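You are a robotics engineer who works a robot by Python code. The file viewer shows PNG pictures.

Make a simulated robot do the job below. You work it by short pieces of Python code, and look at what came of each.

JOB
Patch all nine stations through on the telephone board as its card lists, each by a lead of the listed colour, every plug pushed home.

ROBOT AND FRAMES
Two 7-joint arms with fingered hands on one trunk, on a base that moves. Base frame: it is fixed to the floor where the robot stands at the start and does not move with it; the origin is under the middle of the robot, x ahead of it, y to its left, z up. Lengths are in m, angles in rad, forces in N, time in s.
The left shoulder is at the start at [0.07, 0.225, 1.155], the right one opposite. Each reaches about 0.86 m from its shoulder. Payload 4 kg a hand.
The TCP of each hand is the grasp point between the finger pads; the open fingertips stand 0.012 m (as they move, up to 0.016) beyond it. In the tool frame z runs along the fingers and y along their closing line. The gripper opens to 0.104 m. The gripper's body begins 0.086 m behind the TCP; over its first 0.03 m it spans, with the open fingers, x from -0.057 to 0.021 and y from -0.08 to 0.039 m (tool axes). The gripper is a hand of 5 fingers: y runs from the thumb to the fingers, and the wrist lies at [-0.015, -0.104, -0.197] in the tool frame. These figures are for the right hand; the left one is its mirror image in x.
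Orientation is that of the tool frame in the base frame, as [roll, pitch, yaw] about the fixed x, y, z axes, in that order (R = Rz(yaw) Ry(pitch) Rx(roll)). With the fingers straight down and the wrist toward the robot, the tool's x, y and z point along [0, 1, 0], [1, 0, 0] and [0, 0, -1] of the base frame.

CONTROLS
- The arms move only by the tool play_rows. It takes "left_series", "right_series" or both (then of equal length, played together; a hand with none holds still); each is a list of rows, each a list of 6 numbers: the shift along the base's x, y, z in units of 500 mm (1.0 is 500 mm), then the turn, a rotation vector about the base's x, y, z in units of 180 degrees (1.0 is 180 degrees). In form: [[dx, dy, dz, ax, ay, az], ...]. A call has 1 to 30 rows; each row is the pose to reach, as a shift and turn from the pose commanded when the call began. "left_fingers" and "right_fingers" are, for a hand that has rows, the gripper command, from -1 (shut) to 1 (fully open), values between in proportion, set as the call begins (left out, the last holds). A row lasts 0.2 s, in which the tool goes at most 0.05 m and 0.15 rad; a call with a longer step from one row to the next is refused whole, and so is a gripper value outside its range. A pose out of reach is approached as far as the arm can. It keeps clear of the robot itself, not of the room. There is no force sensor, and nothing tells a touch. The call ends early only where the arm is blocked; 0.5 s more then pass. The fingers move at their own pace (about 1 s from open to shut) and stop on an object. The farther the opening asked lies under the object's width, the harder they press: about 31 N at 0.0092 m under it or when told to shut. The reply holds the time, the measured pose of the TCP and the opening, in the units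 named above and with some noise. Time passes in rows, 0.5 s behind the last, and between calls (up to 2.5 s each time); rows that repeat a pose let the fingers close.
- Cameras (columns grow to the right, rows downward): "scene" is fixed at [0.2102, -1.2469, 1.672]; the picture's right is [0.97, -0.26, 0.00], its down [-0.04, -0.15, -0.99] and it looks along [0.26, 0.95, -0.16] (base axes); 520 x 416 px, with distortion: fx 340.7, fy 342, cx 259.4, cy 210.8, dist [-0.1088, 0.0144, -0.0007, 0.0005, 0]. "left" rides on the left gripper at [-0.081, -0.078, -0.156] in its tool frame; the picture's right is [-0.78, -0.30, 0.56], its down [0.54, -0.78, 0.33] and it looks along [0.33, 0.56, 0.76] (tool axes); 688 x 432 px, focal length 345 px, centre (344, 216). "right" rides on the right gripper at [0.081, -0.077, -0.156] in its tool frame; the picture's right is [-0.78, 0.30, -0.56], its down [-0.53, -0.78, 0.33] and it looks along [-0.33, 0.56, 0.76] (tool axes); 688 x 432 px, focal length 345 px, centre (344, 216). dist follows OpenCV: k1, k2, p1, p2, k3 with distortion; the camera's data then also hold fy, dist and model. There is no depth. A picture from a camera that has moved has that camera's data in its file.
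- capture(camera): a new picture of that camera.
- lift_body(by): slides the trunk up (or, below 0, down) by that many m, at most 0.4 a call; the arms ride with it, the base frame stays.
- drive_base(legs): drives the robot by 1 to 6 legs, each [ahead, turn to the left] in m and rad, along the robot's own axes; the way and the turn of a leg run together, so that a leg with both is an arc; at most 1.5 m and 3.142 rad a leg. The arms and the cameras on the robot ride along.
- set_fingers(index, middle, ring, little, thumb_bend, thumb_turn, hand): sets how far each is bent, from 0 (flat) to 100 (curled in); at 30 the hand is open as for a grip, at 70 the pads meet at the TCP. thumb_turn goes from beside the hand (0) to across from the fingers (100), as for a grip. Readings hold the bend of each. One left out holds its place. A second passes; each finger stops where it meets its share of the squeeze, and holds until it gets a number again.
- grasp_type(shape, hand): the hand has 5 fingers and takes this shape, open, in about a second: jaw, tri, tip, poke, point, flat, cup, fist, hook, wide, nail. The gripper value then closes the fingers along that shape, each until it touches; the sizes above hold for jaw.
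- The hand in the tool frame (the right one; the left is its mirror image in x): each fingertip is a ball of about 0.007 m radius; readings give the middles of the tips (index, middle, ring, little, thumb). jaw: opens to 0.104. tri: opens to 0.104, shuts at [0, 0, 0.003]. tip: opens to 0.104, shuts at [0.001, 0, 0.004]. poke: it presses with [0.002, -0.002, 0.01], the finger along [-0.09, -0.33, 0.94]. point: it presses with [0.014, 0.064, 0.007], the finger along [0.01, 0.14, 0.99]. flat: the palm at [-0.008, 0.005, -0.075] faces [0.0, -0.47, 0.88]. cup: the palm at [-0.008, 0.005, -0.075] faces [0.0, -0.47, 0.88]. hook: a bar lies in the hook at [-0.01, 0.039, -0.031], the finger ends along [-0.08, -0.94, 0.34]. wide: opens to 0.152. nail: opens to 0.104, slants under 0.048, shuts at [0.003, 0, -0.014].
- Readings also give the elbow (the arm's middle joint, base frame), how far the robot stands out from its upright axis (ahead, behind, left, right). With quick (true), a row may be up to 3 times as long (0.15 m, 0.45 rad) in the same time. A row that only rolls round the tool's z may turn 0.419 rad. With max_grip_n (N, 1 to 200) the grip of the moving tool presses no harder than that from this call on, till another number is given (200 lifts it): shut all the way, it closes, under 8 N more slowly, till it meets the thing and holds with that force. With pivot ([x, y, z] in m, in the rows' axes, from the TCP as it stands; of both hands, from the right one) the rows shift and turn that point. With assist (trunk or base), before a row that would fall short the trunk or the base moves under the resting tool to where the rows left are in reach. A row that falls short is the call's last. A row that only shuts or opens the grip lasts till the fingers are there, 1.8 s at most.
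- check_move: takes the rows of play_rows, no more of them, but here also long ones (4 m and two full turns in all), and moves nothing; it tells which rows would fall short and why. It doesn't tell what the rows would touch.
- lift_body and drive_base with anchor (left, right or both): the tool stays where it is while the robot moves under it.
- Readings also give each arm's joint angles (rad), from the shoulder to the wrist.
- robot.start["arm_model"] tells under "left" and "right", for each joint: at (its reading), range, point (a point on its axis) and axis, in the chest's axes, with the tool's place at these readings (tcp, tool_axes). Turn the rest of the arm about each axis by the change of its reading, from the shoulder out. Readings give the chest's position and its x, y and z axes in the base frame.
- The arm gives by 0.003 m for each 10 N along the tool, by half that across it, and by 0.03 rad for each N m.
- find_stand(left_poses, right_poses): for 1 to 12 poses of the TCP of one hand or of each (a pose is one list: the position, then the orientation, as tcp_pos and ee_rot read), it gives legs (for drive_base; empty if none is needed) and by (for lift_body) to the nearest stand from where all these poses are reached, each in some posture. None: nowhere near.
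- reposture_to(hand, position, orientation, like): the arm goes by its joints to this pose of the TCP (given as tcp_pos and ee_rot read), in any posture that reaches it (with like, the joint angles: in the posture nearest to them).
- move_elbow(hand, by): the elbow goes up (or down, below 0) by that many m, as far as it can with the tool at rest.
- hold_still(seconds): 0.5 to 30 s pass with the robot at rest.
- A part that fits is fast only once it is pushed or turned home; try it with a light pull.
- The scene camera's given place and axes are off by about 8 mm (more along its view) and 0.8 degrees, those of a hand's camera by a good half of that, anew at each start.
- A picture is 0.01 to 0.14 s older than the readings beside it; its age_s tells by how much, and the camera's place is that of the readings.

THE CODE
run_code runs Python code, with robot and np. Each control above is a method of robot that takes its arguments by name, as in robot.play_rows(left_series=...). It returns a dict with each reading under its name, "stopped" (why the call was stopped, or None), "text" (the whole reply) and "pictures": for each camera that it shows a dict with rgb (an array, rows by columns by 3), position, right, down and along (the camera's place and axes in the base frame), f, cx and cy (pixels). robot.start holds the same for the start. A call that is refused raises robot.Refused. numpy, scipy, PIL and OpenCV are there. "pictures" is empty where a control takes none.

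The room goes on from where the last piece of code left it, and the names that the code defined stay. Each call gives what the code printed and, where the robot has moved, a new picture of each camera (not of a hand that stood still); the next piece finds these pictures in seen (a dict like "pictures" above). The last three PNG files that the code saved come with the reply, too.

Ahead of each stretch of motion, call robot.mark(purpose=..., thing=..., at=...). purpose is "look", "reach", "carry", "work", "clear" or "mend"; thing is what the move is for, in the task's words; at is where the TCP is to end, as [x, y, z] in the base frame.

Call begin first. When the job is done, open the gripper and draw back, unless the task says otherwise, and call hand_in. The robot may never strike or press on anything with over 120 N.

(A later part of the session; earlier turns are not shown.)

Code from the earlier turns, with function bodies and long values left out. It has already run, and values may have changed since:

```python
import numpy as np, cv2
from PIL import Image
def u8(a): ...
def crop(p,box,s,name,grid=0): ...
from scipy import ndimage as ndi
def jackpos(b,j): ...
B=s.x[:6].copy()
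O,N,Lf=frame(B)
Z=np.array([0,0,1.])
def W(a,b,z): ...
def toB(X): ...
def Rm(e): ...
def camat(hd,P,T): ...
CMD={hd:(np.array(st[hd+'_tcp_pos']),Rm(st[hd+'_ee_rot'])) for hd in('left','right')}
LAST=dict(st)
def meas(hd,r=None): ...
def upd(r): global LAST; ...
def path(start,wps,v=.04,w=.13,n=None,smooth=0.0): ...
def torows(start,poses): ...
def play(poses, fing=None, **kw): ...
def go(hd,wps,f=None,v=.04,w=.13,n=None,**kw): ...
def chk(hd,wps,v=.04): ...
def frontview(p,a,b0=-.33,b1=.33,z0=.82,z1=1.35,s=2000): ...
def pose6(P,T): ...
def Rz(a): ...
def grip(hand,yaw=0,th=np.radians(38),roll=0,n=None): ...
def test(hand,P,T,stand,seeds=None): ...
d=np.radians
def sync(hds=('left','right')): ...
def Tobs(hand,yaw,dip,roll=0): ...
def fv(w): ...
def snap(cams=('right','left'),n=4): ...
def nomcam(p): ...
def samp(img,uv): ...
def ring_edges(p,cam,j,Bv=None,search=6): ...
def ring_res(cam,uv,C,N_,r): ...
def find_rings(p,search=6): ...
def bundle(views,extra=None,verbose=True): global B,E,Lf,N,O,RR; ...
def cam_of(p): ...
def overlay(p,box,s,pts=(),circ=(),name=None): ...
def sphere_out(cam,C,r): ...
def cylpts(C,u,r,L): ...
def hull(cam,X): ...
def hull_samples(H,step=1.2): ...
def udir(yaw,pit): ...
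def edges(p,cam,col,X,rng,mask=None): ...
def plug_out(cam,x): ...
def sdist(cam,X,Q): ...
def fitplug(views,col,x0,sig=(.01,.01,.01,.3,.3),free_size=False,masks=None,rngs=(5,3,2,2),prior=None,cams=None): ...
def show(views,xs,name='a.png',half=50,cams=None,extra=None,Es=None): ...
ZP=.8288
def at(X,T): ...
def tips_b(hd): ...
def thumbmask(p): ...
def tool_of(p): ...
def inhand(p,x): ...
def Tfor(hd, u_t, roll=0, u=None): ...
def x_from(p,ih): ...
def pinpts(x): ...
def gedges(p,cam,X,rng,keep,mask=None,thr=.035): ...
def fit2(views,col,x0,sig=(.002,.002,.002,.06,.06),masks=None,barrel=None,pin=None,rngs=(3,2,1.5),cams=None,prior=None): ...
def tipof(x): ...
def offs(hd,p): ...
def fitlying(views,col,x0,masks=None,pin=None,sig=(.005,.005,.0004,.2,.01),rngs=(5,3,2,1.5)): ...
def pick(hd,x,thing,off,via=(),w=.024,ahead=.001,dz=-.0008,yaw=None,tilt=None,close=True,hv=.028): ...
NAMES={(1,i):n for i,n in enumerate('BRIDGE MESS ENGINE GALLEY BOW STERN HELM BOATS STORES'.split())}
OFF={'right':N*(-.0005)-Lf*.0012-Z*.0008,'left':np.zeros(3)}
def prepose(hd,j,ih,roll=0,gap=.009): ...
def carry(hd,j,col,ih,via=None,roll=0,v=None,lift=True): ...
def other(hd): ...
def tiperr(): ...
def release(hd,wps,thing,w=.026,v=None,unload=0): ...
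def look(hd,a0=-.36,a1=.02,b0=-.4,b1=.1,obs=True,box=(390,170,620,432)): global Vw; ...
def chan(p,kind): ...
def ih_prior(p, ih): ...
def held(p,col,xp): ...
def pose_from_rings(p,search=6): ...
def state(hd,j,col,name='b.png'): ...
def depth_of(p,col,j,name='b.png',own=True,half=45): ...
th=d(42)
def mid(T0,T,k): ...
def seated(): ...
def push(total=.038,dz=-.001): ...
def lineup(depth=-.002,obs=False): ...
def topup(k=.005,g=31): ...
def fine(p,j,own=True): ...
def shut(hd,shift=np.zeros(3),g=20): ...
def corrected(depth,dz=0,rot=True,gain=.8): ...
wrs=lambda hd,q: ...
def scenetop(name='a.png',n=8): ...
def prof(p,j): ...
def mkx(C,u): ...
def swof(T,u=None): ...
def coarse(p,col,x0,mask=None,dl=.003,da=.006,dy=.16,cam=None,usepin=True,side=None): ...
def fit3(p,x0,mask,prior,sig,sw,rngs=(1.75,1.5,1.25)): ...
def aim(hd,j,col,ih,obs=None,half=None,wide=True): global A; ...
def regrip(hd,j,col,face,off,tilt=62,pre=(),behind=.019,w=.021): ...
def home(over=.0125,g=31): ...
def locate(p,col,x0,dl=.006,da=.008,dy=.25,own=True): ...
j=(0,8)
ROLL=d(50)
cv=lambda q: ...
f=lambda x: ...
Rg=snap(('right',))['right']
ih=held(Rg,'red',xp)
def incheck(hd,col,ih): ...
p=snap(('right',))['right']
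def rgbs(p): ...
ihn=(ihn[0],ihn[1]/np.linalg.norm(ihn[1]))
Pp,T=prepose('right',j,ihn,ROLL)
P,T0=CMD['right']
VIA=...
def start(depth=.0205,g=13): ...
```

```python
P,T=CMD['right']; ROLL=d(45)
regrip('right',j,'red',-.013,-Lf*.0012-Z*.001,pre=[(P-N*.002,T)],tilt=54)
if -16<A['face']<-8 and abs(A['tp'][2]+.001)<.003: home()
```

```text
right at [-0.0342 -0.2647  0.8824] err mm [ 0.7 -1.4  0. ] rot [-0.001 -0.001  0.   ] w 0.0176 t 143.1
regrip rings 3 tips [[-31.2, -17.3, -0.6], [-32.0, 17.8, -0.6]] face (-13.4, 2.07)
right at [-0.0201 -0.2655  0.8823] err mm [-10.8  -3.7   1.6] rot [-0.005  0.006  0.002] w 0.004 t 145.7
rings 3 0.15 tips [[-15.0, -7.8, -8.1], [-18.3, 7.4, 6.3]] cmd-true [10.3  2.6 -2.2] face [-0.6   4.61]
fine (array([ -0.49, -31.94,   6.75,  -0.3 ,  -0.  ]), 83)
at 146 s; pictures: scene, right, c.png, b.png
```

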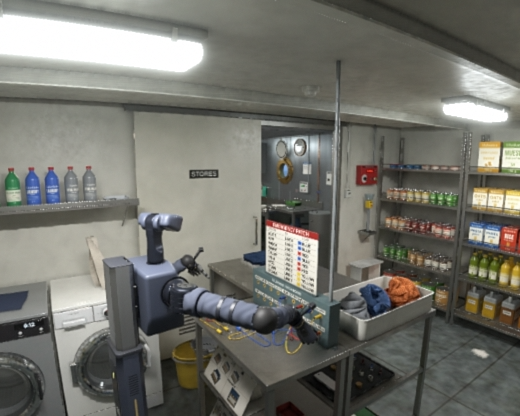

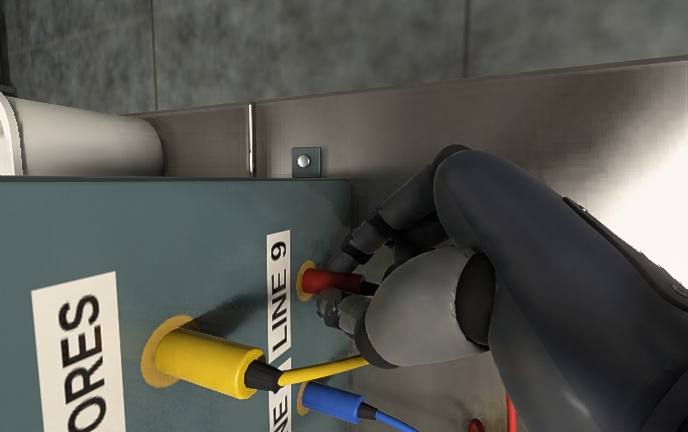

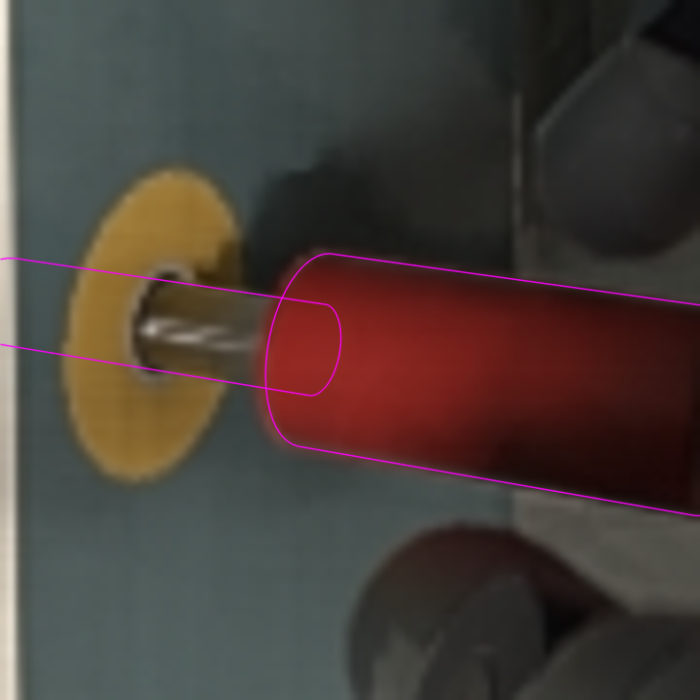

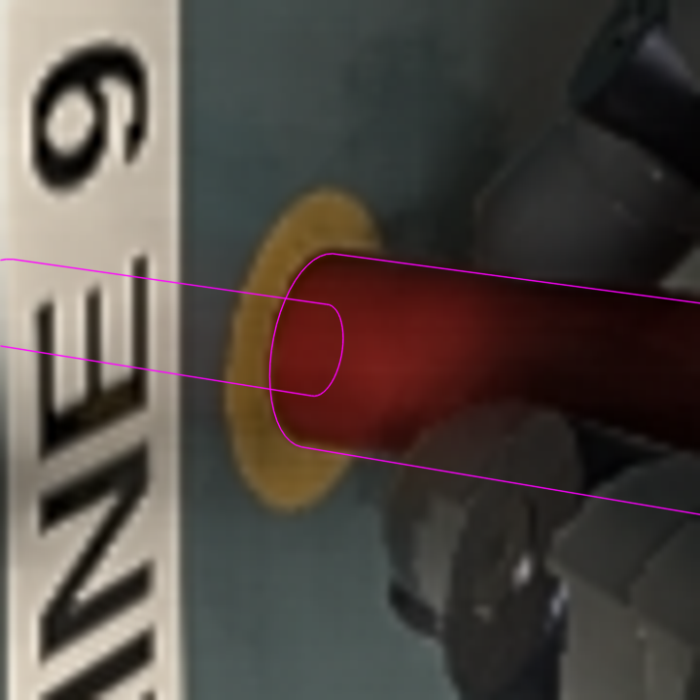

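```python
import inspect
print(ROLL, OFF, toB(CMD['right'][0]), toB(CMD['left'][0]))
```

```text
least_squares (fun, x0, jac='2-point', bounds=(-inf, inf), method='trf', ftol=1e-08, xtol=1e-08, gtol=1e-08, x_scale=None, loss='linear', f_scale=1.0, diff_step=None, tr_solver=None, tr_options=None, jac_sparsity=None, max_nfev=None, verbose=0, args=(), kwargs=None, callback=None, workers=None)
avg (cam, n=8)
u8 (a)
crop (p, box, s, name, grid=0)
Rc (p)
ray (p, uv)
proj (p, X)
tri (obs)
onz (p, uv, z)
onx (p, uv, x)
sc (q)
h (q)
ring_center (p, uv, r)
corr (p, e)
jackpos (b, j)
res (v)
frame (B)
W (a, b, z)
toB (X)
topview (p, z, a0=-0.45, a1=0.08, b0=-0.45, b1=0.45, s=1600, grid=True)
fk (hand, q, full=False)
ik (hand, P, T, q0, wq=0.02, qref=None)
gripR (hand, d, th)
ona (p, uv, a)
Rm (e)
camat (hd, P, T)
meas (hd, r=None)
upd (r)
path (start, wps, v=0.04, w=0.13, n=None, smooth=0.0)
torows (start, poses)
play (poses, fing=None, **kw)
go (hd, wps, f=None, v=0.04, w=0.13, n=None, **kw)
chk (hd, wps, v=0.04)
frontview (p, a, b0=-0.33, b1=0.33, z0=0.82, z1=1.35, s=2000)
pose6 (P, T)
Rz (a)
grip (hand, yaw=0, th=np.float64(0.6632251157578453), roll=0, n=None)
test (hand, P, T, stand, seeds=None)
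sync (hds=('left', 'right'))
Tobs (hand, yaw, dip, roll=0)
fv (w)
snap (cams=('right', 'left'), n=4)
nomcam (p)
samp (img, uv)
chan (p, kind)
ring_edges (p, cam, j, Bv=None, search=6)
ring_res (cam, uv, C, N_, r)
find_rings (p, search=6)
bundle (views, extra=None, verbose=True)
cam_of (p)
overlay (p, box, s, pts=(), circ=(), name=None)
sphere_out (cam, C, r)
cylpts (C, u, r, L)
hull (cam, X)
hull_samples (H, step=1.2)
udir (yaw, pit)
edges (p, cam, col, X, rng, mask=None)
fitplug (views, col, x0, sig=(0.01, 0.01, 0.01, 0.3, 0.3), free_size=False, masks=None, rngs=(5, 3, 2, 2), prior=None, cams=None)
plug_out (cam, x)
show (views, xs, name='a.png', half=50, cams=None, extra=None, Es=None)
sdist (cam, X, Q)
at (X, T)
tips_b (hd)
thumbmask (p)
pose_from_rings (p, search=6)
tool_of (p)
inhand (p, x)
Tfor (hd, u_t, roll=0, u=None)
x_from (p, ih)
pinpts (x)
rgbs (p)
gedges (p, cam, X, rng, keep, mask=None, thr=0.035)
fit2 (views, col, x0, sig=(0.002, 0.002, 0.002, 0.06, 0.06), masks=None, barrel=None, pin=None, rngs=(3, 2, 1.5), cams=None, prior=None)
tipof (x)
offs (hd, p)
fitlying (views, col, x0, masks=None, pin=None, sig=(0.005, 0.005, 0.0004, 0.2, 0.01), rngs=(5, 3, 2, 1.5))
pick (hd, x, thing, off, via=(), w=0.024, ahead=0.001, dz=-0.0008, yaw=None, tilt=None, close=True, hv=0.028)
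shut (hd, shift=array([0., 0., 0.]), g=20)
held (p, col, xp)
prepose (hd, j, ih, roll=0, gap=0.009)
carry (hd, j, col, ih, via=None, roll=0, v=None, lift=True)
other (hd)
aim (hd, j, col, ih, obs=None, half=None, wide=True)
corrected (depth, dz=0, rot=True, gain=0.8)
tiperr ()
lineup (depth=-0.002, obs=False)
depth_of (p, col, j, name='b.png', own=True, half=45)
push (total=0.038, dz=-0.001)
seated ()
look (hd, a0=-0.36, a1=0.02, b0=-0.4, b1=0.1, obs=True, box=(390, 170, 620, 432))
coarse (p, col, x0, mask=None, dl=0.003, da=0.006, dy=0.16, cam=None, usepin=True, side=None)
ih_prior (p, ih)
mk (v)
state (hd, j, col, name='b.png')
_src (p, col, j, name='b.png', own=True, half=45)
mid (T0, T, k)
regrip (hd, j, col, face, off, tilt=62, pre=(), behind=0.019, w=0.021)
home (over=0.0125, g=31)
topup (k=0.005, g=31)
fine (p, j, own=True)
start (depth=0.0205, g=13)
wrs (hd, q)
fit3 (p, x0, mask, prior, sig, sw, rngs=(1.75, 1.5, 1.25))
scenetop (name='a.png', n=8)
prof (p, j)
mkx (C, u)
swof (T, u=None)
locate (p, col, x0, dl=0.006, da=0.008, dy=0.25, own=True)
cv (q)
f (x)
incheck (hd, col, ih)
0.7853981633974483 {'right': array([-0.0006, -0.0015, -0.0008]), 'left': array([0., 0., 0.])} [-0.0093 -0.2618  0.8807] [-0.22  0.53  0.97]
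at 146 s; pictures: none, as the robot has not moved
```

```python
s=scenetop('a.png'); p=snap(('right',))['right']; Image.fromarray(u8(p['rgb'])).resize((1376,864),Image.LANCZOS).save('b.png')
crop(s,(250,230,520,416),5,'c.png')
print(LAST.keys())
```

```text
dict_keys(['stopped', 'text', 'time_s', 'left_tcp_pos', 'left_ee_rot', 'left_grip_width', 'left_shape', 'left_bend', 'left_fingertips', 'left_joint angles', 'left_elbow', 'right_tcp_pos', 'right_ee_rot', 'right_grip_width', 'right_shape', 'right_bend', 'right_fingertips', 'right_joint angles', 'right_elbow', 'trunk travel left (down, up)', 'robot x, y, heading', 'stands out', 'chest position', 'chest axes', 'pictures', 'arm_model', "right joints allow a turn about the tool's z of", "left joints allow a turn about the tool's z of"])
at 146 s; pictures: a.png, b.png, c.png
```

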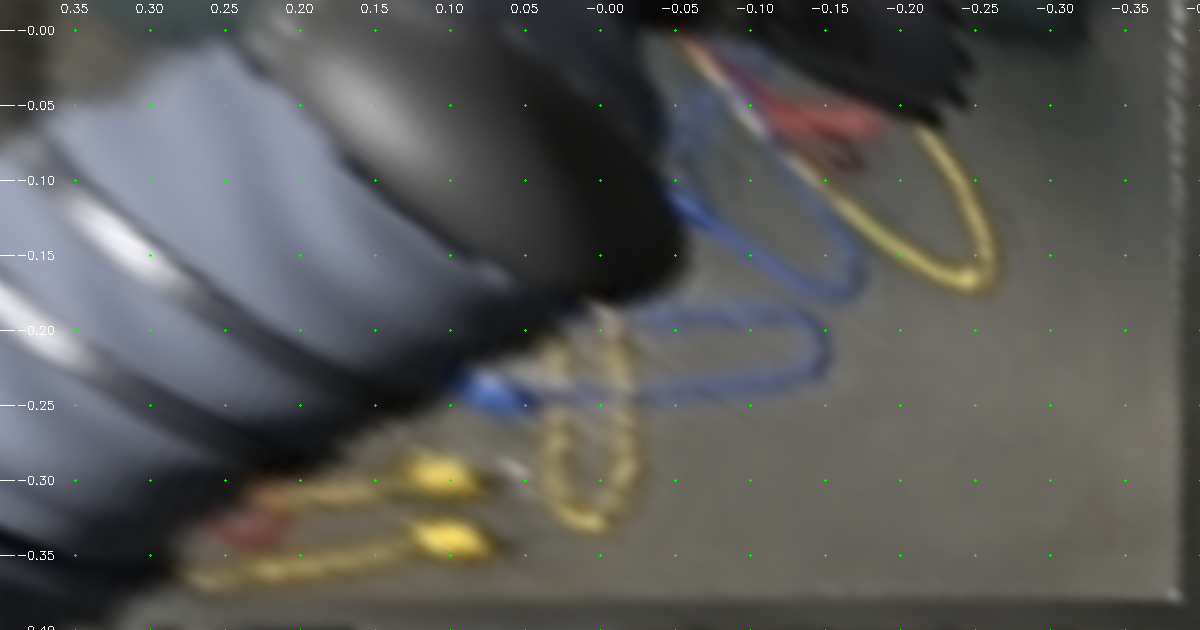

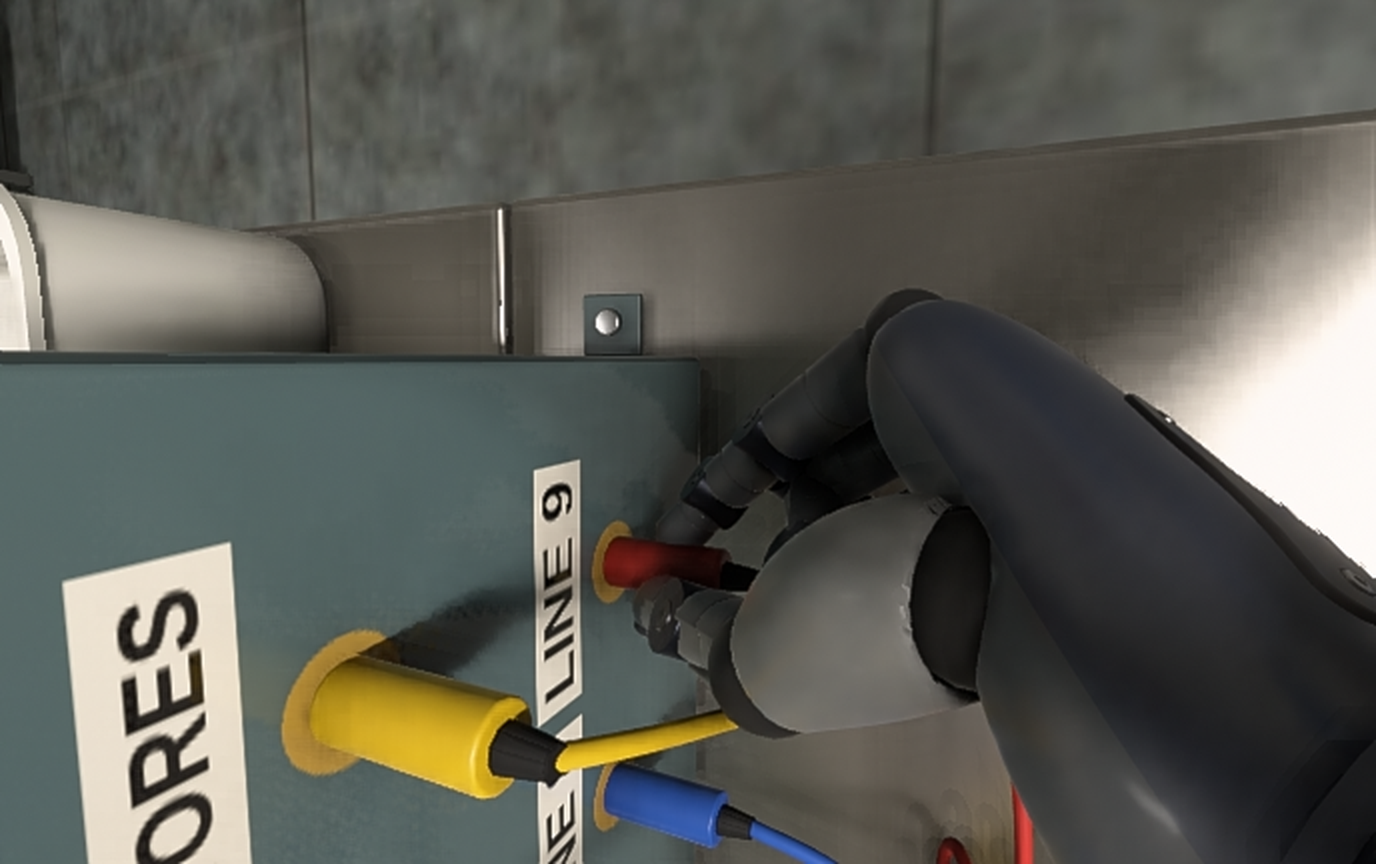

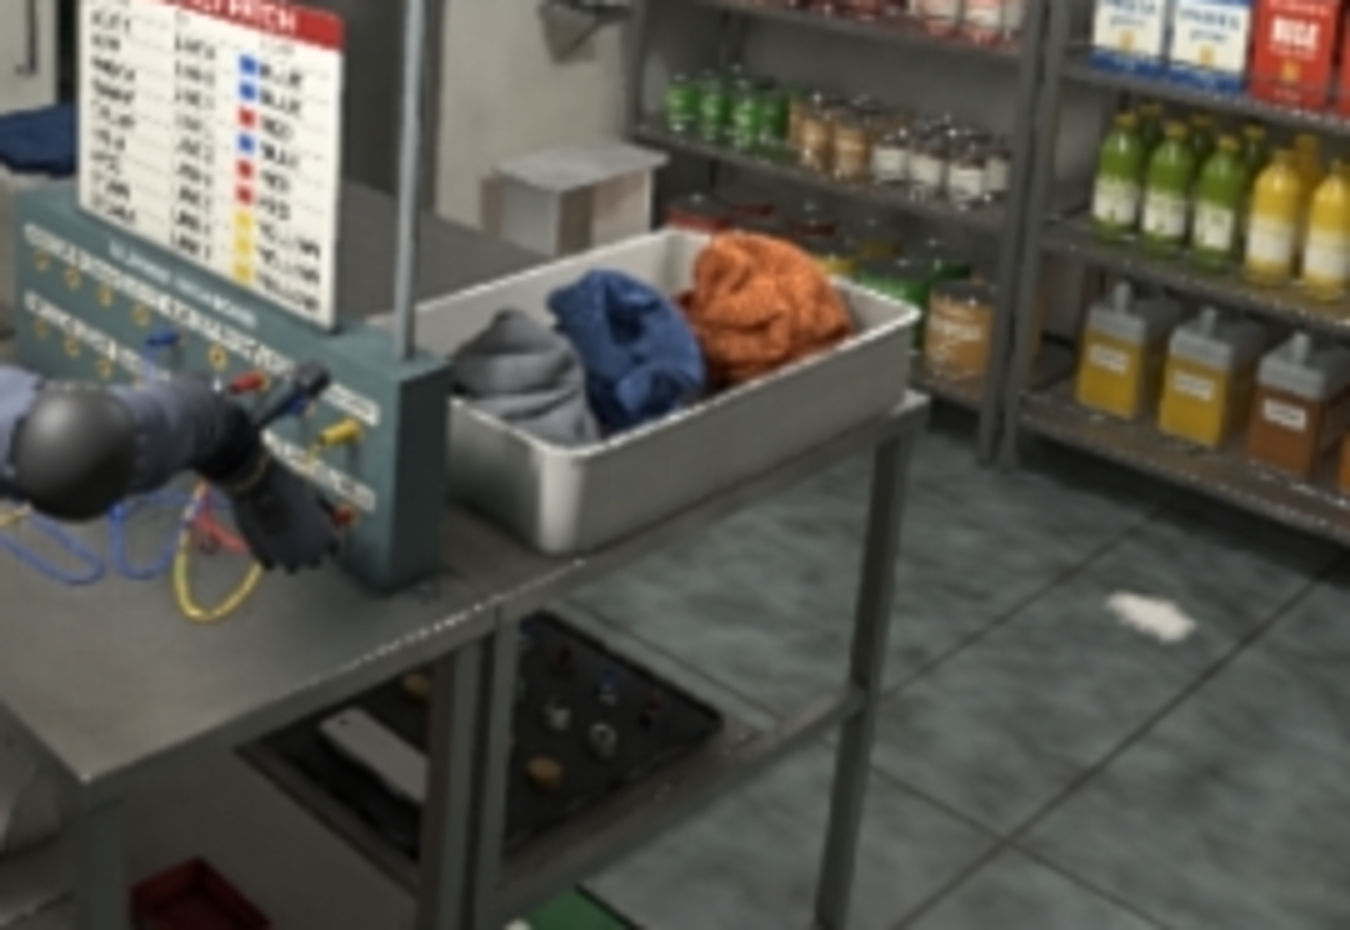

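```python
ROLL=0
shut.__defaults__=(np.zeros(3),9)
hd='right'; P,T=CMD[hd]; Tn=grip(hd,0.08,th); u=udir(.08,0); Xh=W(-.113,.017,ZP)
wps=[(P-N*.05-Lf*.03+Z*.02,T),(W(-.17,-.30,.925),mid(T,Tn,.25)),(W(-.25,-.22,.96),mid(T,Tn,.6)),(W(-.25,-.06,.95),mid(T,Tn,.9)),at(Xh-u*.05+Z*.075,Tn)]
print(chk(hd,wps))
r=release(hd,wps,'the red plug in LINE 9',unload=.0105,v=[.025,.04,.045,.045,.035])
look(hd,b0=-.2,b1=.25,obs=False); s=scenetop('a.png'); crop(snap(('scene',),n=8)['scene'],(190,270,370,390),7,'c.png')
```

```text
right hand would fall short: row 7, 8, 9, 10, 11, 12 (row 7: joint 4 at its end (1 is at the shoulder); short by 0.024 m and 0.052 rad; another posture of the arm reaches the last pose; with assist the robot looks for a place from which the rows are in reach)
right fingertips at the last pose, as now bent (base frame): [[0.615, 0.294, 0.903], [0.565, 0.288, 0.944], [0.547, 0.284, 0.938], [0.536, 0.28, 0.933], [0.604, 0.312, 0.904]]
right at [-0.0217 -0.265   0.8827] err mm [-1.9 -3.2  1. ] rot [-0.002 -0.003 -0.003] w 0.004 t 146.4
right at [-0.2153 -0.2559  0.9435] err mm [ -50.2 -268.2   37.1] rot [ 0.436  0.045 -0.082] w 0.0267 t 148.6
at 149 s; pictures: scene, right, left, b.png, a.png, c.png
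```

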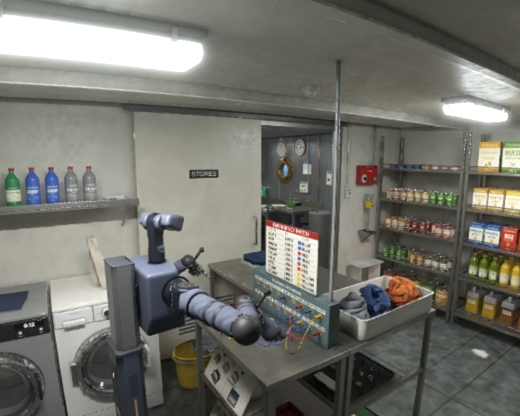

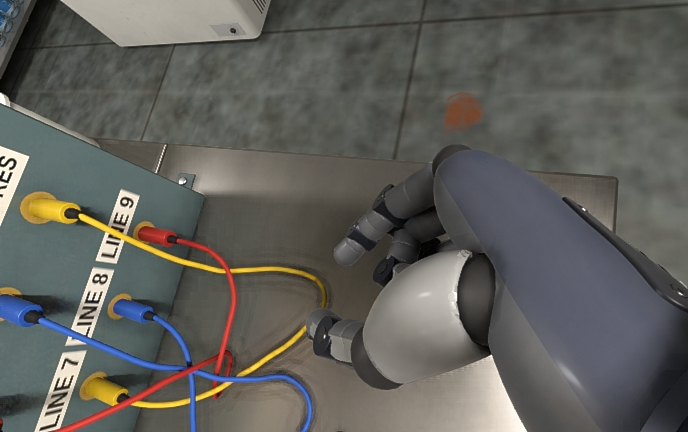

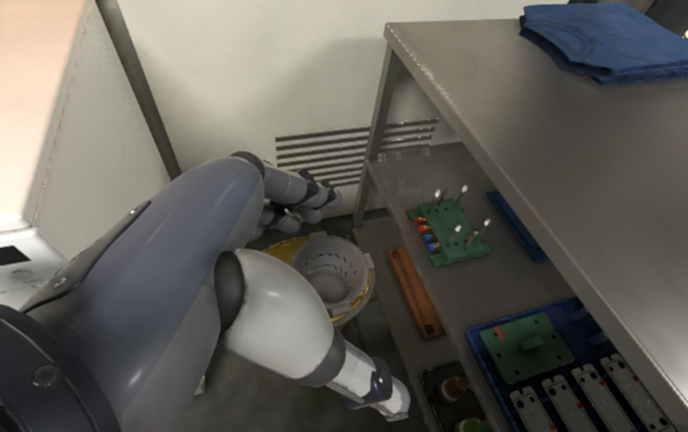

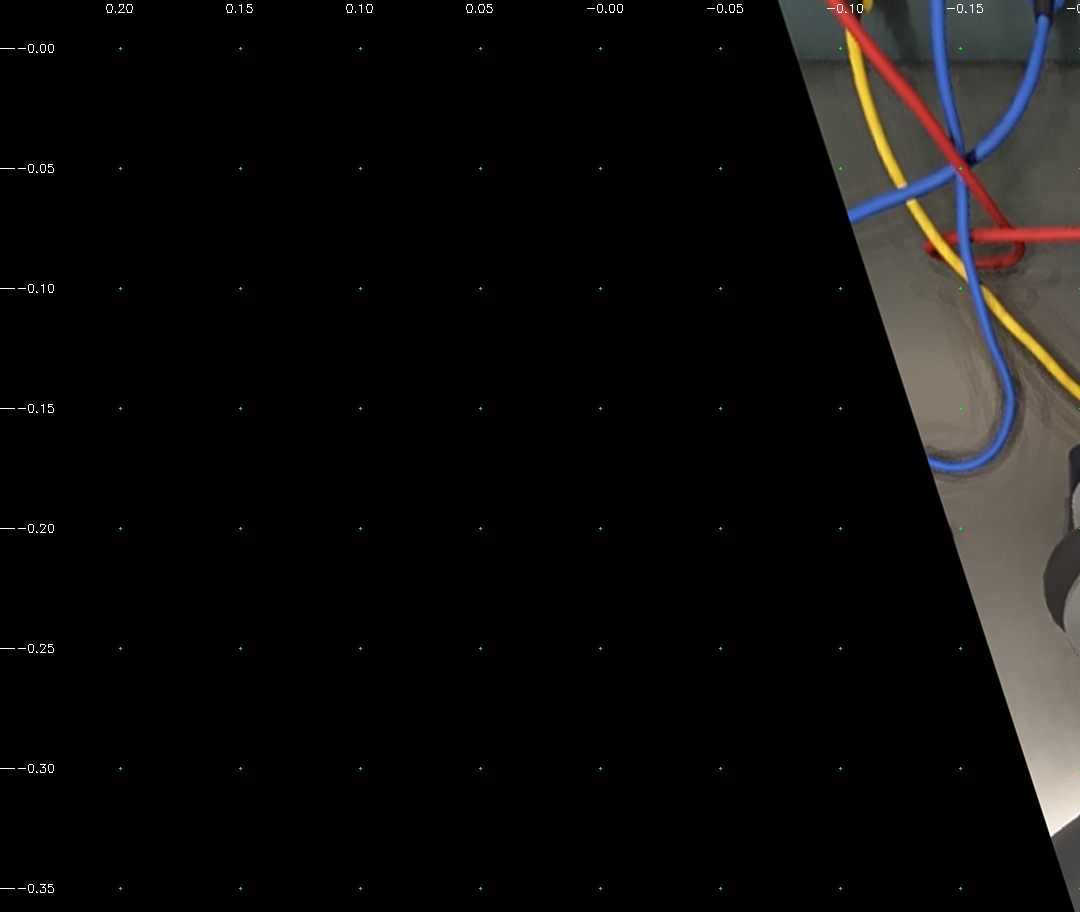

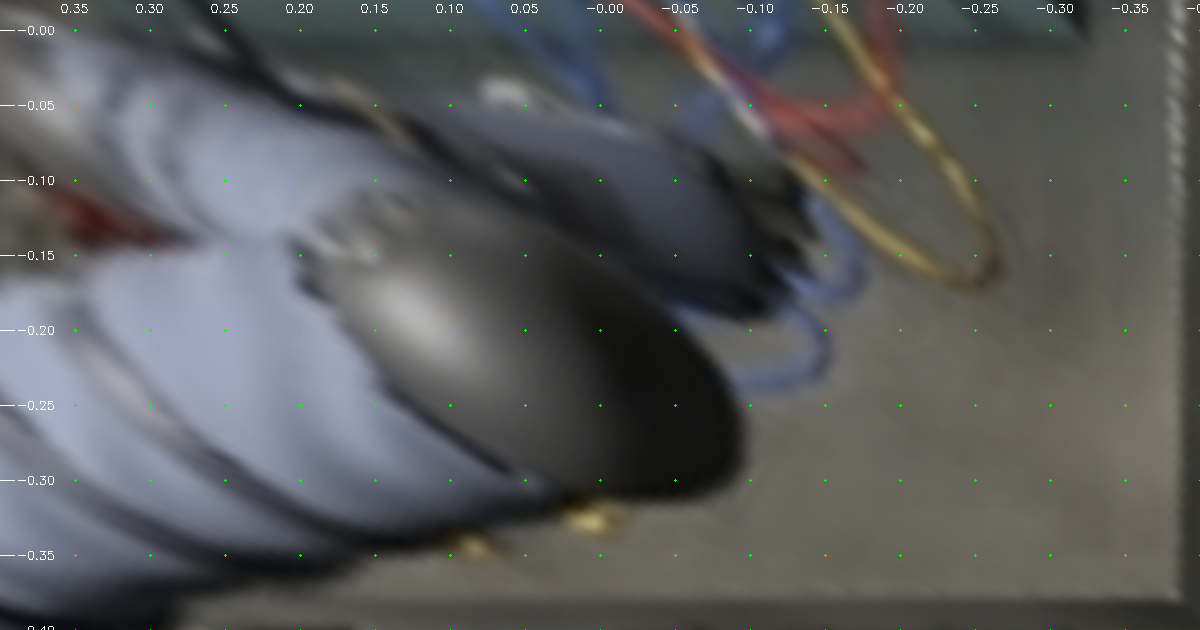

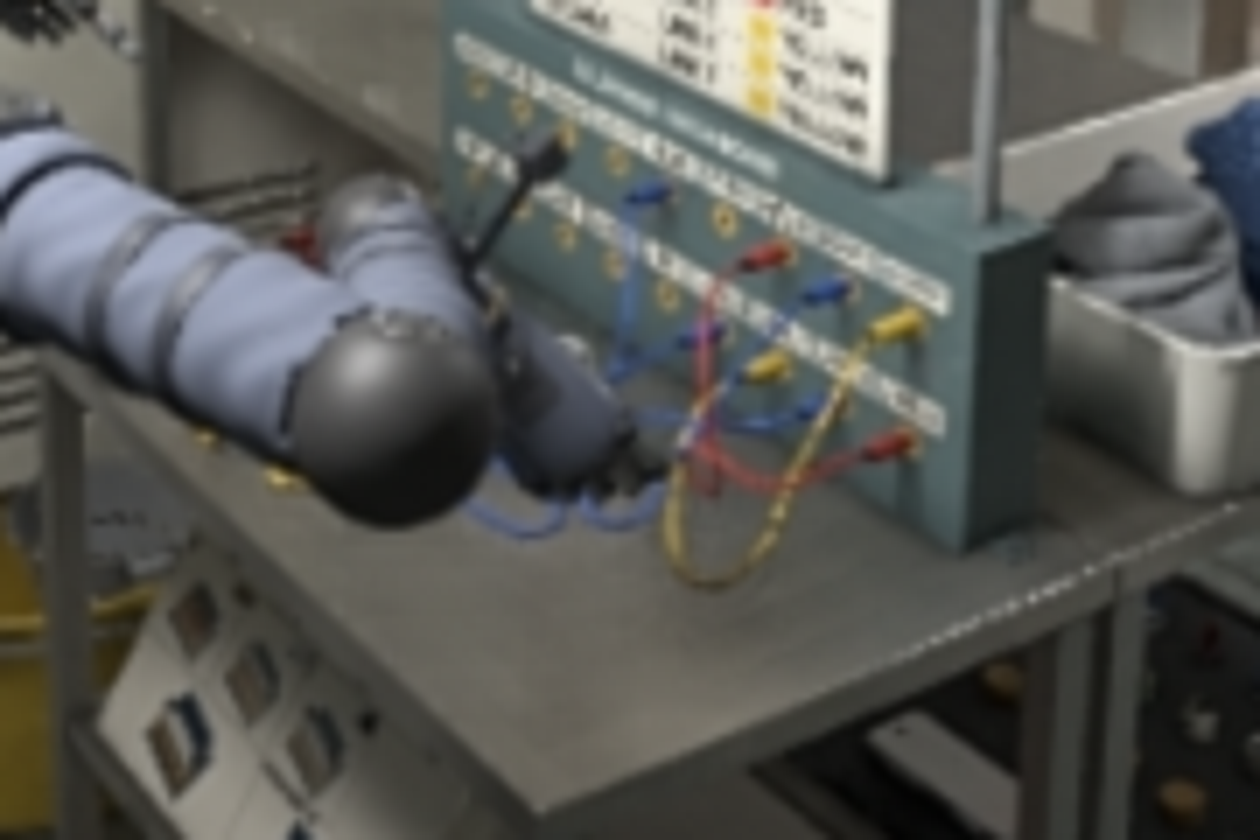

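```python
print(r['text'][:900]); sync(('right',)); P,T=CMD[hd]
print(LAST['right_joint angles'],LAST['chest position'],LAST['trunk travel left (down, up)'])
print([ (j['range']) for j in robot.start['arm_model']['right']['joints']] if 'joints' in robot.start['arm_model']['right'] else robot.start['arm_model']['right'])
for a1,z1 in((-.16,.99),(-.18,.97),(-.2,.96)):
    wps=[(W(a1,-.2,z1),mid(T,Tn,.1)),(W(a1,-.1,z1),mid(T,Tn,.5)),(W(a1,-.02,z1-.03),mid(T,Tn,.9)),at(Xh-u*.045+Z*.075,Tn)]
    print(a1,z1,chk(hd,wps)[:260])
```

```text
time_s: 148.6
left_tcp_pos: [0.3917, 0.779, 0.9719]
left_ee_rot: [3.138, 0.732, -2.823]
left_grip_width: 0.1037
left_shape: jaw
left_bend: [30.0, 30.0, 30.0, 30.0, 30.0, 97.0]
left_fingertips: [[-0.0063, 0.0583, 0.0035], [0.0112, 0.0588, 0.0043], [0.0275, 0.0602, 0.0003], [0.0437, 0.0565, -0.0197], [0.0003, -0.0599, 0.0022]]
left_joint angles: [0.213, 0.862, -0.037, 2.248, 0.162, -1.765, 1.981]
left_elbow: [0.025, 0.6744, 0.9474]
right_tcp_pos: [0.6433, 0.0346, 0.9435]
right_ee_rot: [-2.543, -0.756, -0.095]
right_grip_width: 0.0267
right_shape: tip
right_bend: [59.0, 93.0, 95.0, 96.0, 60.0, 100.0]
right_fingertips: [[0.0001, 0.02, 0.0041], [-0.0088, -0.0039, -0.0467], [-0.0259, -0.0069, -0.057], [-0.0362, -0.0083, -0.0622], [0.0001, -0.0211, 0.0028]]
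right_joint angles: [1.51, 1.492, -1.775, 2.51, -2.546, 1.491, 0.084]
right_elbow: [0.4216, -0.2742, 1.1461]
right hand out of reach, appro
[1.51, 1.492, -1.775, 2.51, -2.546, 1.491, 0.084] [0.0929, 0.1836, 1.1535] [-0.645, 0.295]
{'at': [1.95285, 0.17541, -1.37462, 1.87117, -1.77971, 1.78565, -1.49365], 'range': [[-1.15192, 2.96706], [-0.40143, 2.56563], [-2.56563, 2.56563], [0.03491, 2.51327], [-2.86234, 2.86234], [-2.00713, 2.00713], [-3.00197, 3.00197]], 'point': [[0.0698, -0.1552, 0.0], [0.0698, -0.2252, 0.0], [0.1603, -0.2425, 0.0364], [0.3731, -0.2635, 0.1261], [0.3724, -0.1645, 0.147], [0.3327, 0.0408, 0.1734], [0.3658, 0.0408, 0.1295]], 'axis': [[0.0, -1.0, -0.0002], [0.3729, 0.0002, -0.9279], [0.9136, -0.1745, 0.3671], [-0.3973, -0.1922, 0.8973], [-0.1881, 0.9741, 0.1253], [-0.7963, -0.0765, -0.6], [0.6018, 0.0, -0.7987]], 'slides': [False, False, False, False, False, False, False], 'tcp': [0.4372, 0.0559, -0.0238], 'tool_axes': [[0.0005, 1.0, 0.0004], [1.0, -0.0005, -0.0001], [-0.0001, 0.0004, -1.0]]}
-0.16 0.99 every row is in reach
right fingertips at the last pose, as now bent (base frame): [[0.62, 0.29, 0.905], [0.573, 0.297, 0.937], [0.556, 0.293, 0.933], [0.544, 0.289, 0.931], [0.604, 0.328, 0.906]]
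-0.18 0.97 every row is in reach
right fingertips at the last pose, as now bent (base frame): [[0.62, 0.29, 0.905], [0.573, 0.297, 0.937], [0.556, 0.293, 0.933], [0.544, 0.289, 0.931], [0.604, 0.328, 0.906]]
-0.2 0.96 every row is in reach
right fingertips at the last pose, as now bent (base frame): [[0.62, 0.29, 0.905], [0.573, 0.297, 0.937], [0.556, 0.293, 0.933], [0.544, 0.289, 0.931], [0.604, 0.328, 0.906]]
at 149 s; pictures: scene
```

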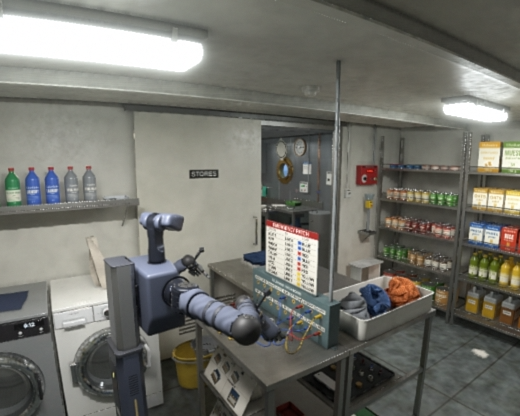

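```python
a1,z1=-.19,.955
wps=[(W(a1,-.2,z1),mid(T,Tn,.1)),(W(a1,-.1,z1),mid(T,Tn,.5)),(W(a1,-.02,z1-.025),mid(T,Tn,.9)),at(Xh-u*.045+Z*.075,Tn)]
def okgo(hd,wps,**kw):
    t=chk(hd,wps)
    if not t.startswith('every row'): print(t[:400]); raise SystemExit('not in reach')
    return go(hd,wps,**kw)
robot.mark(purpose='reach',thing='the yellow lead for STERN',at=wps[-1][0].tolist())
r=okgo(hd,wps,v=.045)
look(hd,b0=-.2,b1=.25,obs=False); s=scenetop('a.png'); crop(snap(('scene',),n=8)['scene'],(190,270,370,390),7,'c.png')
```

```text
right at [-0.1598  0.0148  0.9066] err mm [0.3 2.1 0.2] rot [ 0.     0.002 -0.001] w 0.0267 t 150.6
at 151 s; pictures: scene, right, b.png, a.png, c.png
```

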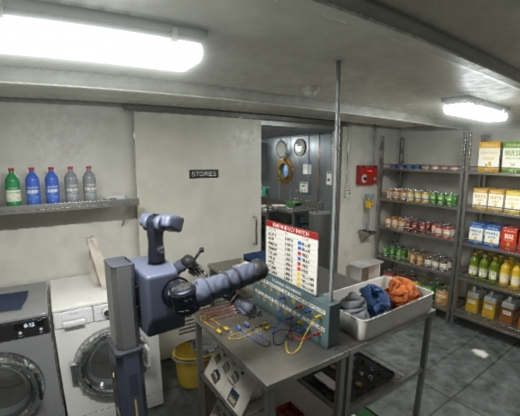

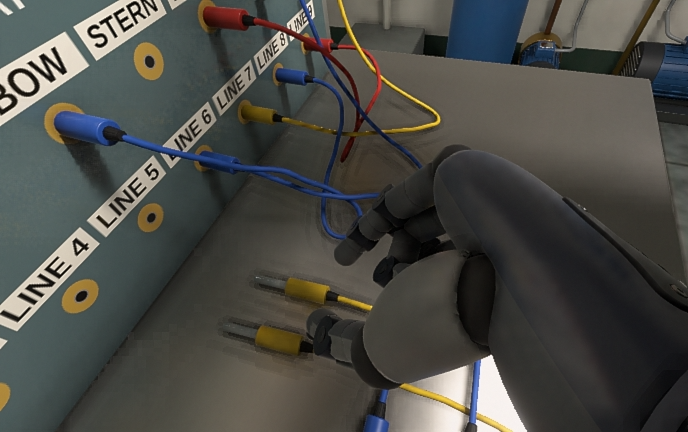

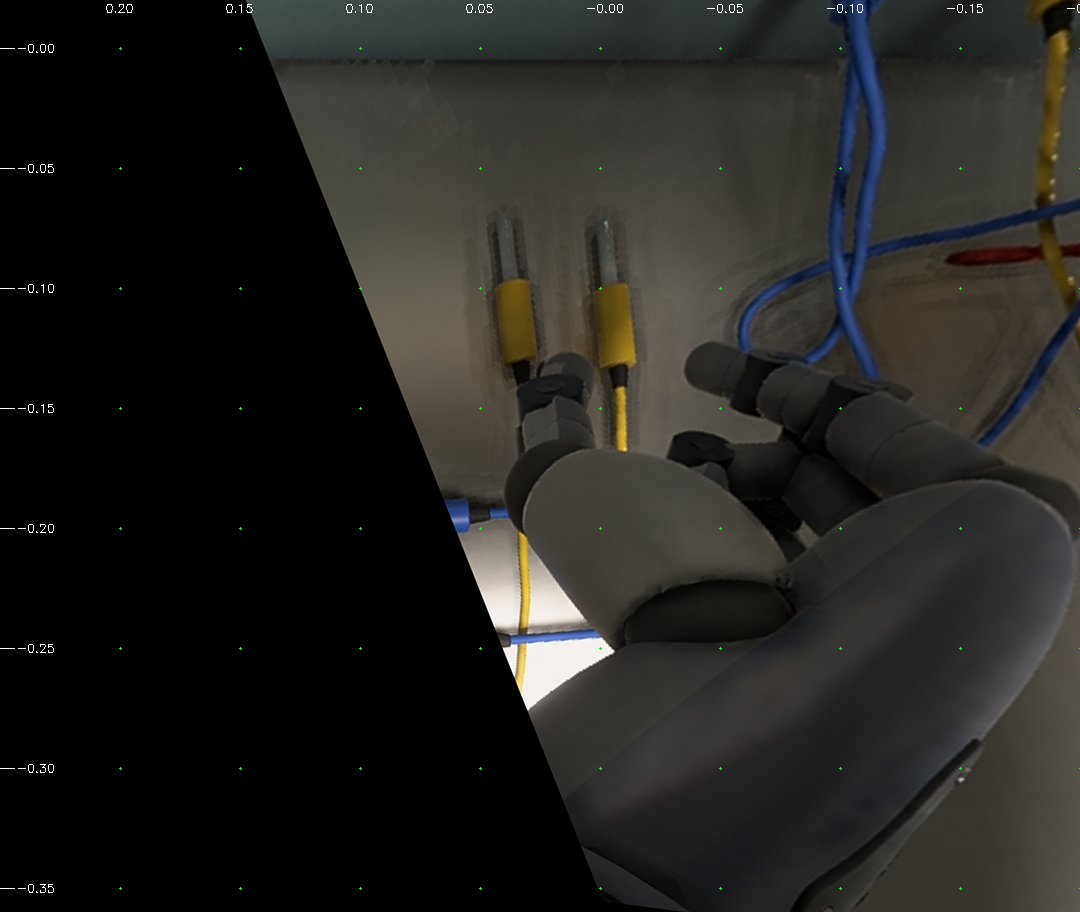

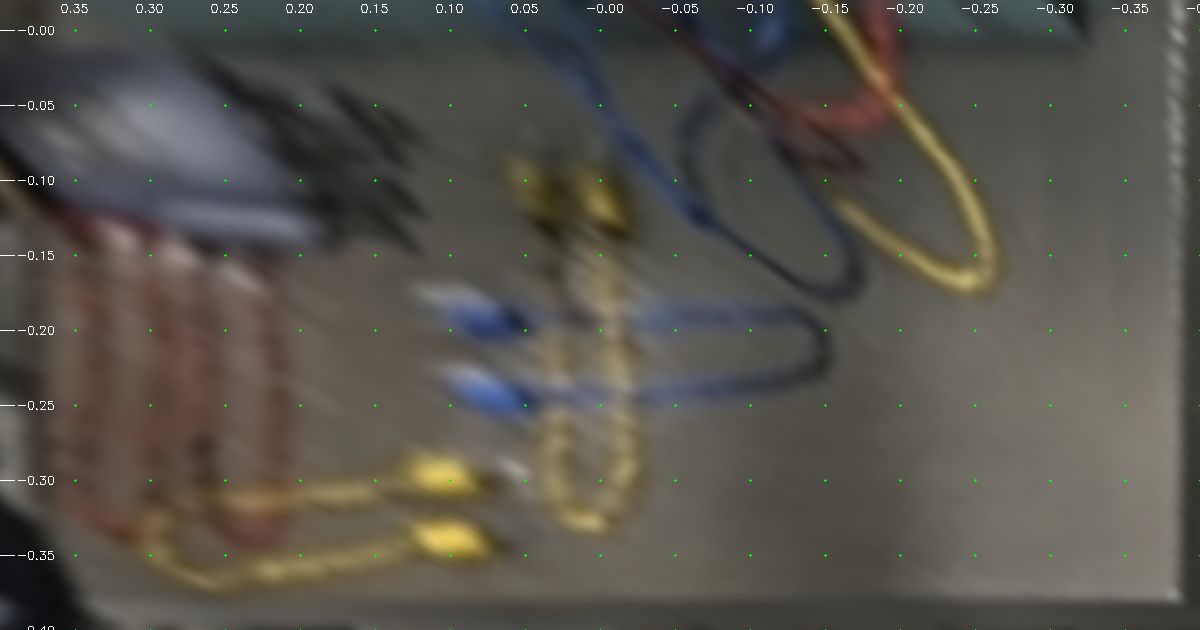

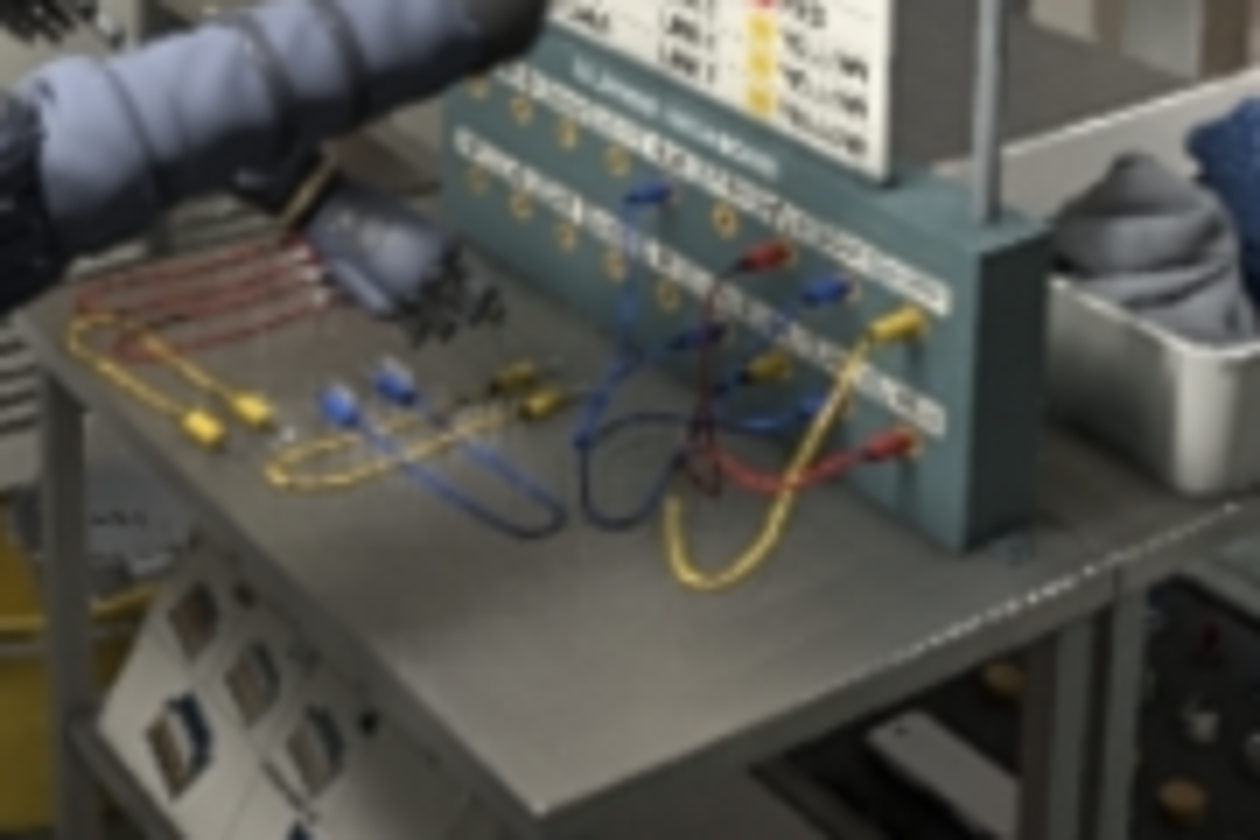

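```python
crop(Vw['right'],(340,350,540,432),8,'a.png')
print(LAST['robot x, y, heading'],toB(np.r_[LAST['robot x, y, heading'][:2],0]),np.degrees(LAST['robot x, y, heading'][2]-B[3]))
def okp(hd,X,T,st):
    P,_=at(X,T); q,e=test(hd,P,T,st); return e<2e-3
import time; t0=time.time()
for hdg in(-25,-10,5,20,35):
    st=(-.694,.055,d(hdg),0)
    for h_ in('right','left'):
        out=[]
        for nm,j in [('L1',(0,0)),('L2',(0,1)),('L3',(0,2)),('L4',(0,3)),('L5',(0,4)),('T1',(1,0)),('T2',(1,1)),('T3',(1,2)),('T4',(1,3)),('T6',(1,5))]:
            J=jackpos(B,j)
            for rl in(0,15,30,45,60):
                if okp(h_,J-N*.065,grip(h_,0,th,d(rl)),st) and okp(h_,J-N*.01,grip(h_,0,d(58),d(rl)),st): out.append('%s:%d'%(nm,rl)); break
            else: out.append(nm+':--')
        print(hdg,h_,' '.join(out),round(time.time()-t0))
```

```text
[0.0907, 0.1848, 0.411] [-0.6923  0.0609  0.    ] 5.159806466916527
-25 right L1:-- L2:-- L3:-- L4:60 L5:30 T1:-- T2:-- T3:-- T4:60 T6:0 12
-25 left L1:0 L2:0 L3:0 L4:0 L5:0 T1:0 T2:0 T3:0 T4:0 T6:0 15
-10 right L1:-- L2:-- L3:45 L4:15 L5:0 T1:-- T2:60 T3:30 T4:0 T6:0 23
-10 left L1:0 L2:0 L3:0 L4:0 L5:0 T1:0 T2:0 T3:0 T4:0 T6:30 26
5 right L1:45 L2:30 L3:0 L4:0 L5:0 T1:45 T2:15 T3:15 T4:15 T6:0 29
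5 left L1:0 L2:0 L3:0 L4:0 L5:30 T1:0 T2:0 T3:0 T4:0 T6:-- 32
20 right L1:15 L2:0 L3:15 L4:15 L5:15 T1:0 T2:15 T3:30 T4:15 T6:15 36
20 left L1:0 L2:0 L3:30 L4:-- L5:-- T1:0 T2:0 T3:15 T4:-- T6:-- 44
35 right L1:15 L2:15 L3:15 L4:15 L5:15 T1:30 T2:30 T3:30 T4:30 T6:15 49
35 left L1:-- L2:-- L3:-- L4:-- L5:-- T1:-- T2:-- T3:-- T4:-- T6:-- 66
at 151 s; pictures: a.png
```

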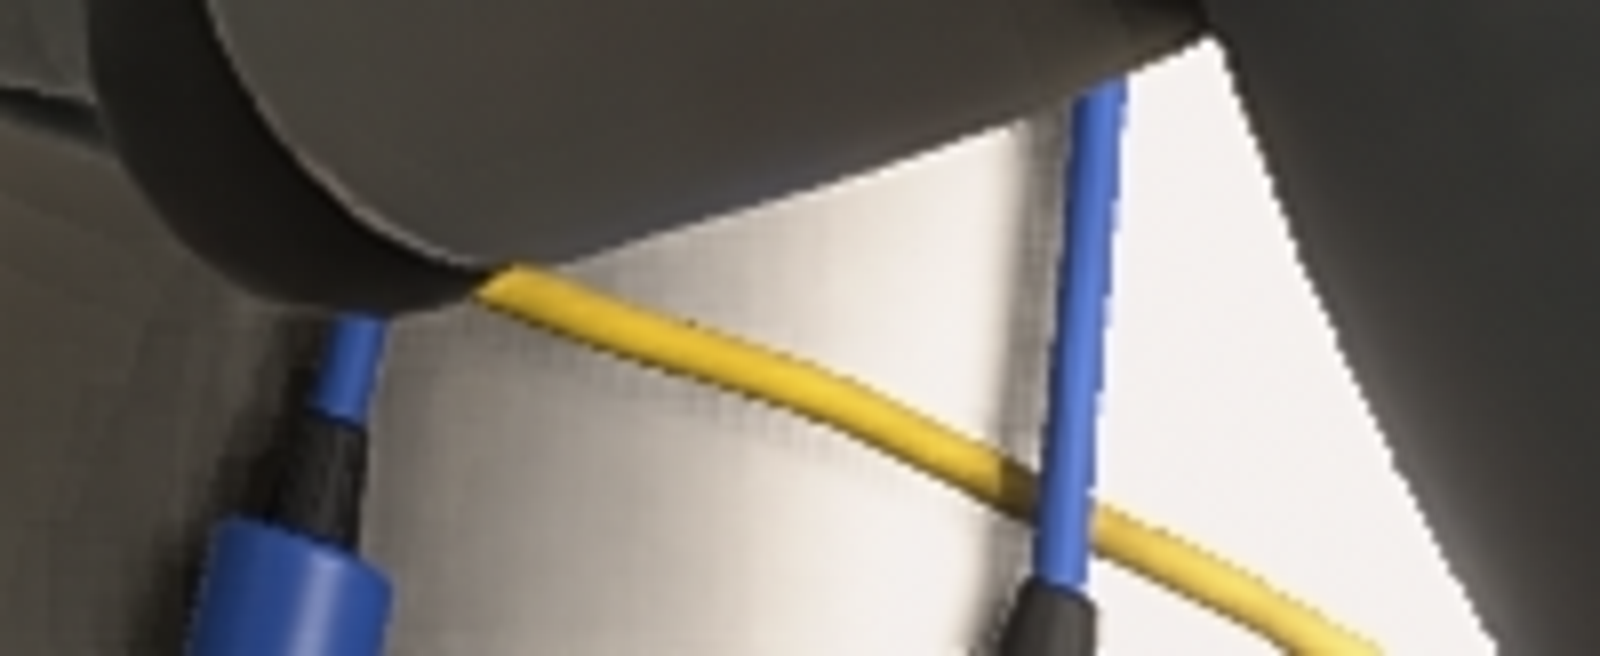

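```python
col='yellow'; print(len(Vw[hd]['rings']),Vw[hd]['dv'])
xl=locate(Vw[hd],col,(-.114,.036,.1)); xp=locate(Vw[hd],col,(-.114,-.005,.08)); o,_=offs(hd,Vw[hd]); print(o@N,o@Lf,o[2],_)
```

```text
9 [ 0.0001 -0.0003  0.0008  0.0005  0.0009  0.    ]
lying [-0.1138  0.0349  0.8281  0.1241 -0.0014] [(104, 56)]
lying [-0.1159 -0.0061  0.8284  0.1054 -0.0042] [(86, 50)]
-0.00015714135448215708 0.0017534610716201172 0.00024328475020840568 [-0.0001  0.0026 -0.0016]
at 151 s; pictures: a.png
```

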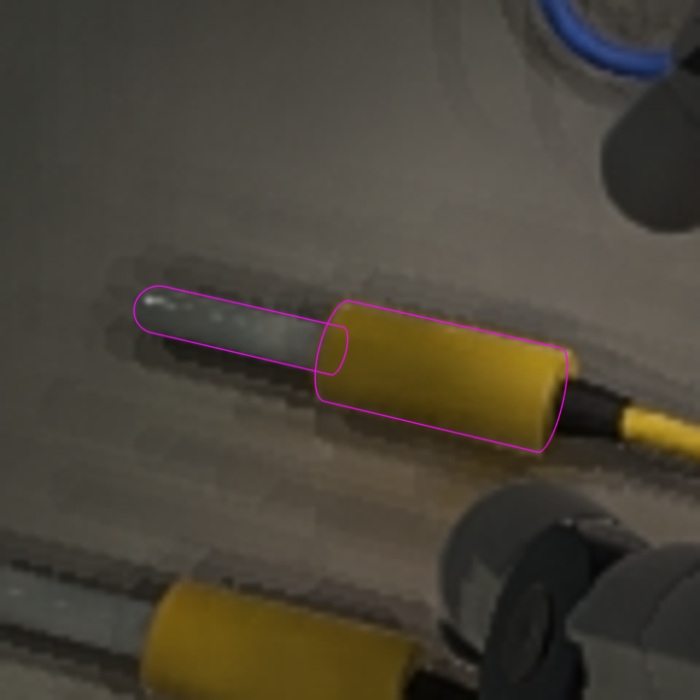

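```python
P,T=CMD[hd]; CMD[hd]=(P+Lf*.0025+N*.0004,T)   # book-keeping only: the short row left my commanded pose offset
off=-N*.0008-Lf*.0009+Z*.0003
pick(hd,xp,'the yellow plug for LINE 5',off,w=.024,ahead=0,dz=-.0008,close=False)
def pre(hd,col,xp):
    p=snap((hd,))[hd]; pose_from_rings(p); P,T=tool_of(p); u=udir(xp[3],0); s=np.cross(Z,u)
    x,sd,n,Es=fitlying([p],col,(xp[0],xp[1],xp[3]),masks=[thumbmask(p)],pin=[True],rngs=(2,1.5)); C=W(x[0],x[1],ZP)
    tp=np.array([[(P+T@t-C)@e for e in(u,s,Z)] for t in p['tips'][[0,4]]]); o=offs(hd,p)[0]
    print('rings',len(p['rings']),'plug',x,n,'tips(along,left,up)',(tp*1e3).round(1).tolist(),'off',(np.array([o@N,o@Lf,o[2]])*1e3).round(1)); show([p],[x],'c.png',half=[70]); return x,tp.mean(0),u,s
x_,tp,u,s_=pre(hd,col,xp)
```

```text
right at [-0.1184 -0.0073  0.8318] err mm [-1.  -1.4  1.5] rot [-0.    -0.    -0.006] w 0.0224 t 152.1
tips [[-0.1133, -0.0261, 0.8301], [-0.1181, 0.013, 0.8291]]
rings 3 plug [-0.1161 -0.0056  0.8287  0.0999 -0.0009] [(73, 79)] tips(along,left,up) [[1.0, -19.5, 1.2], [0.4, 19.9, 0.2]] off [-0.6 -0.2  1.4]
at 152 s; pictures: scene, right, c.png
```

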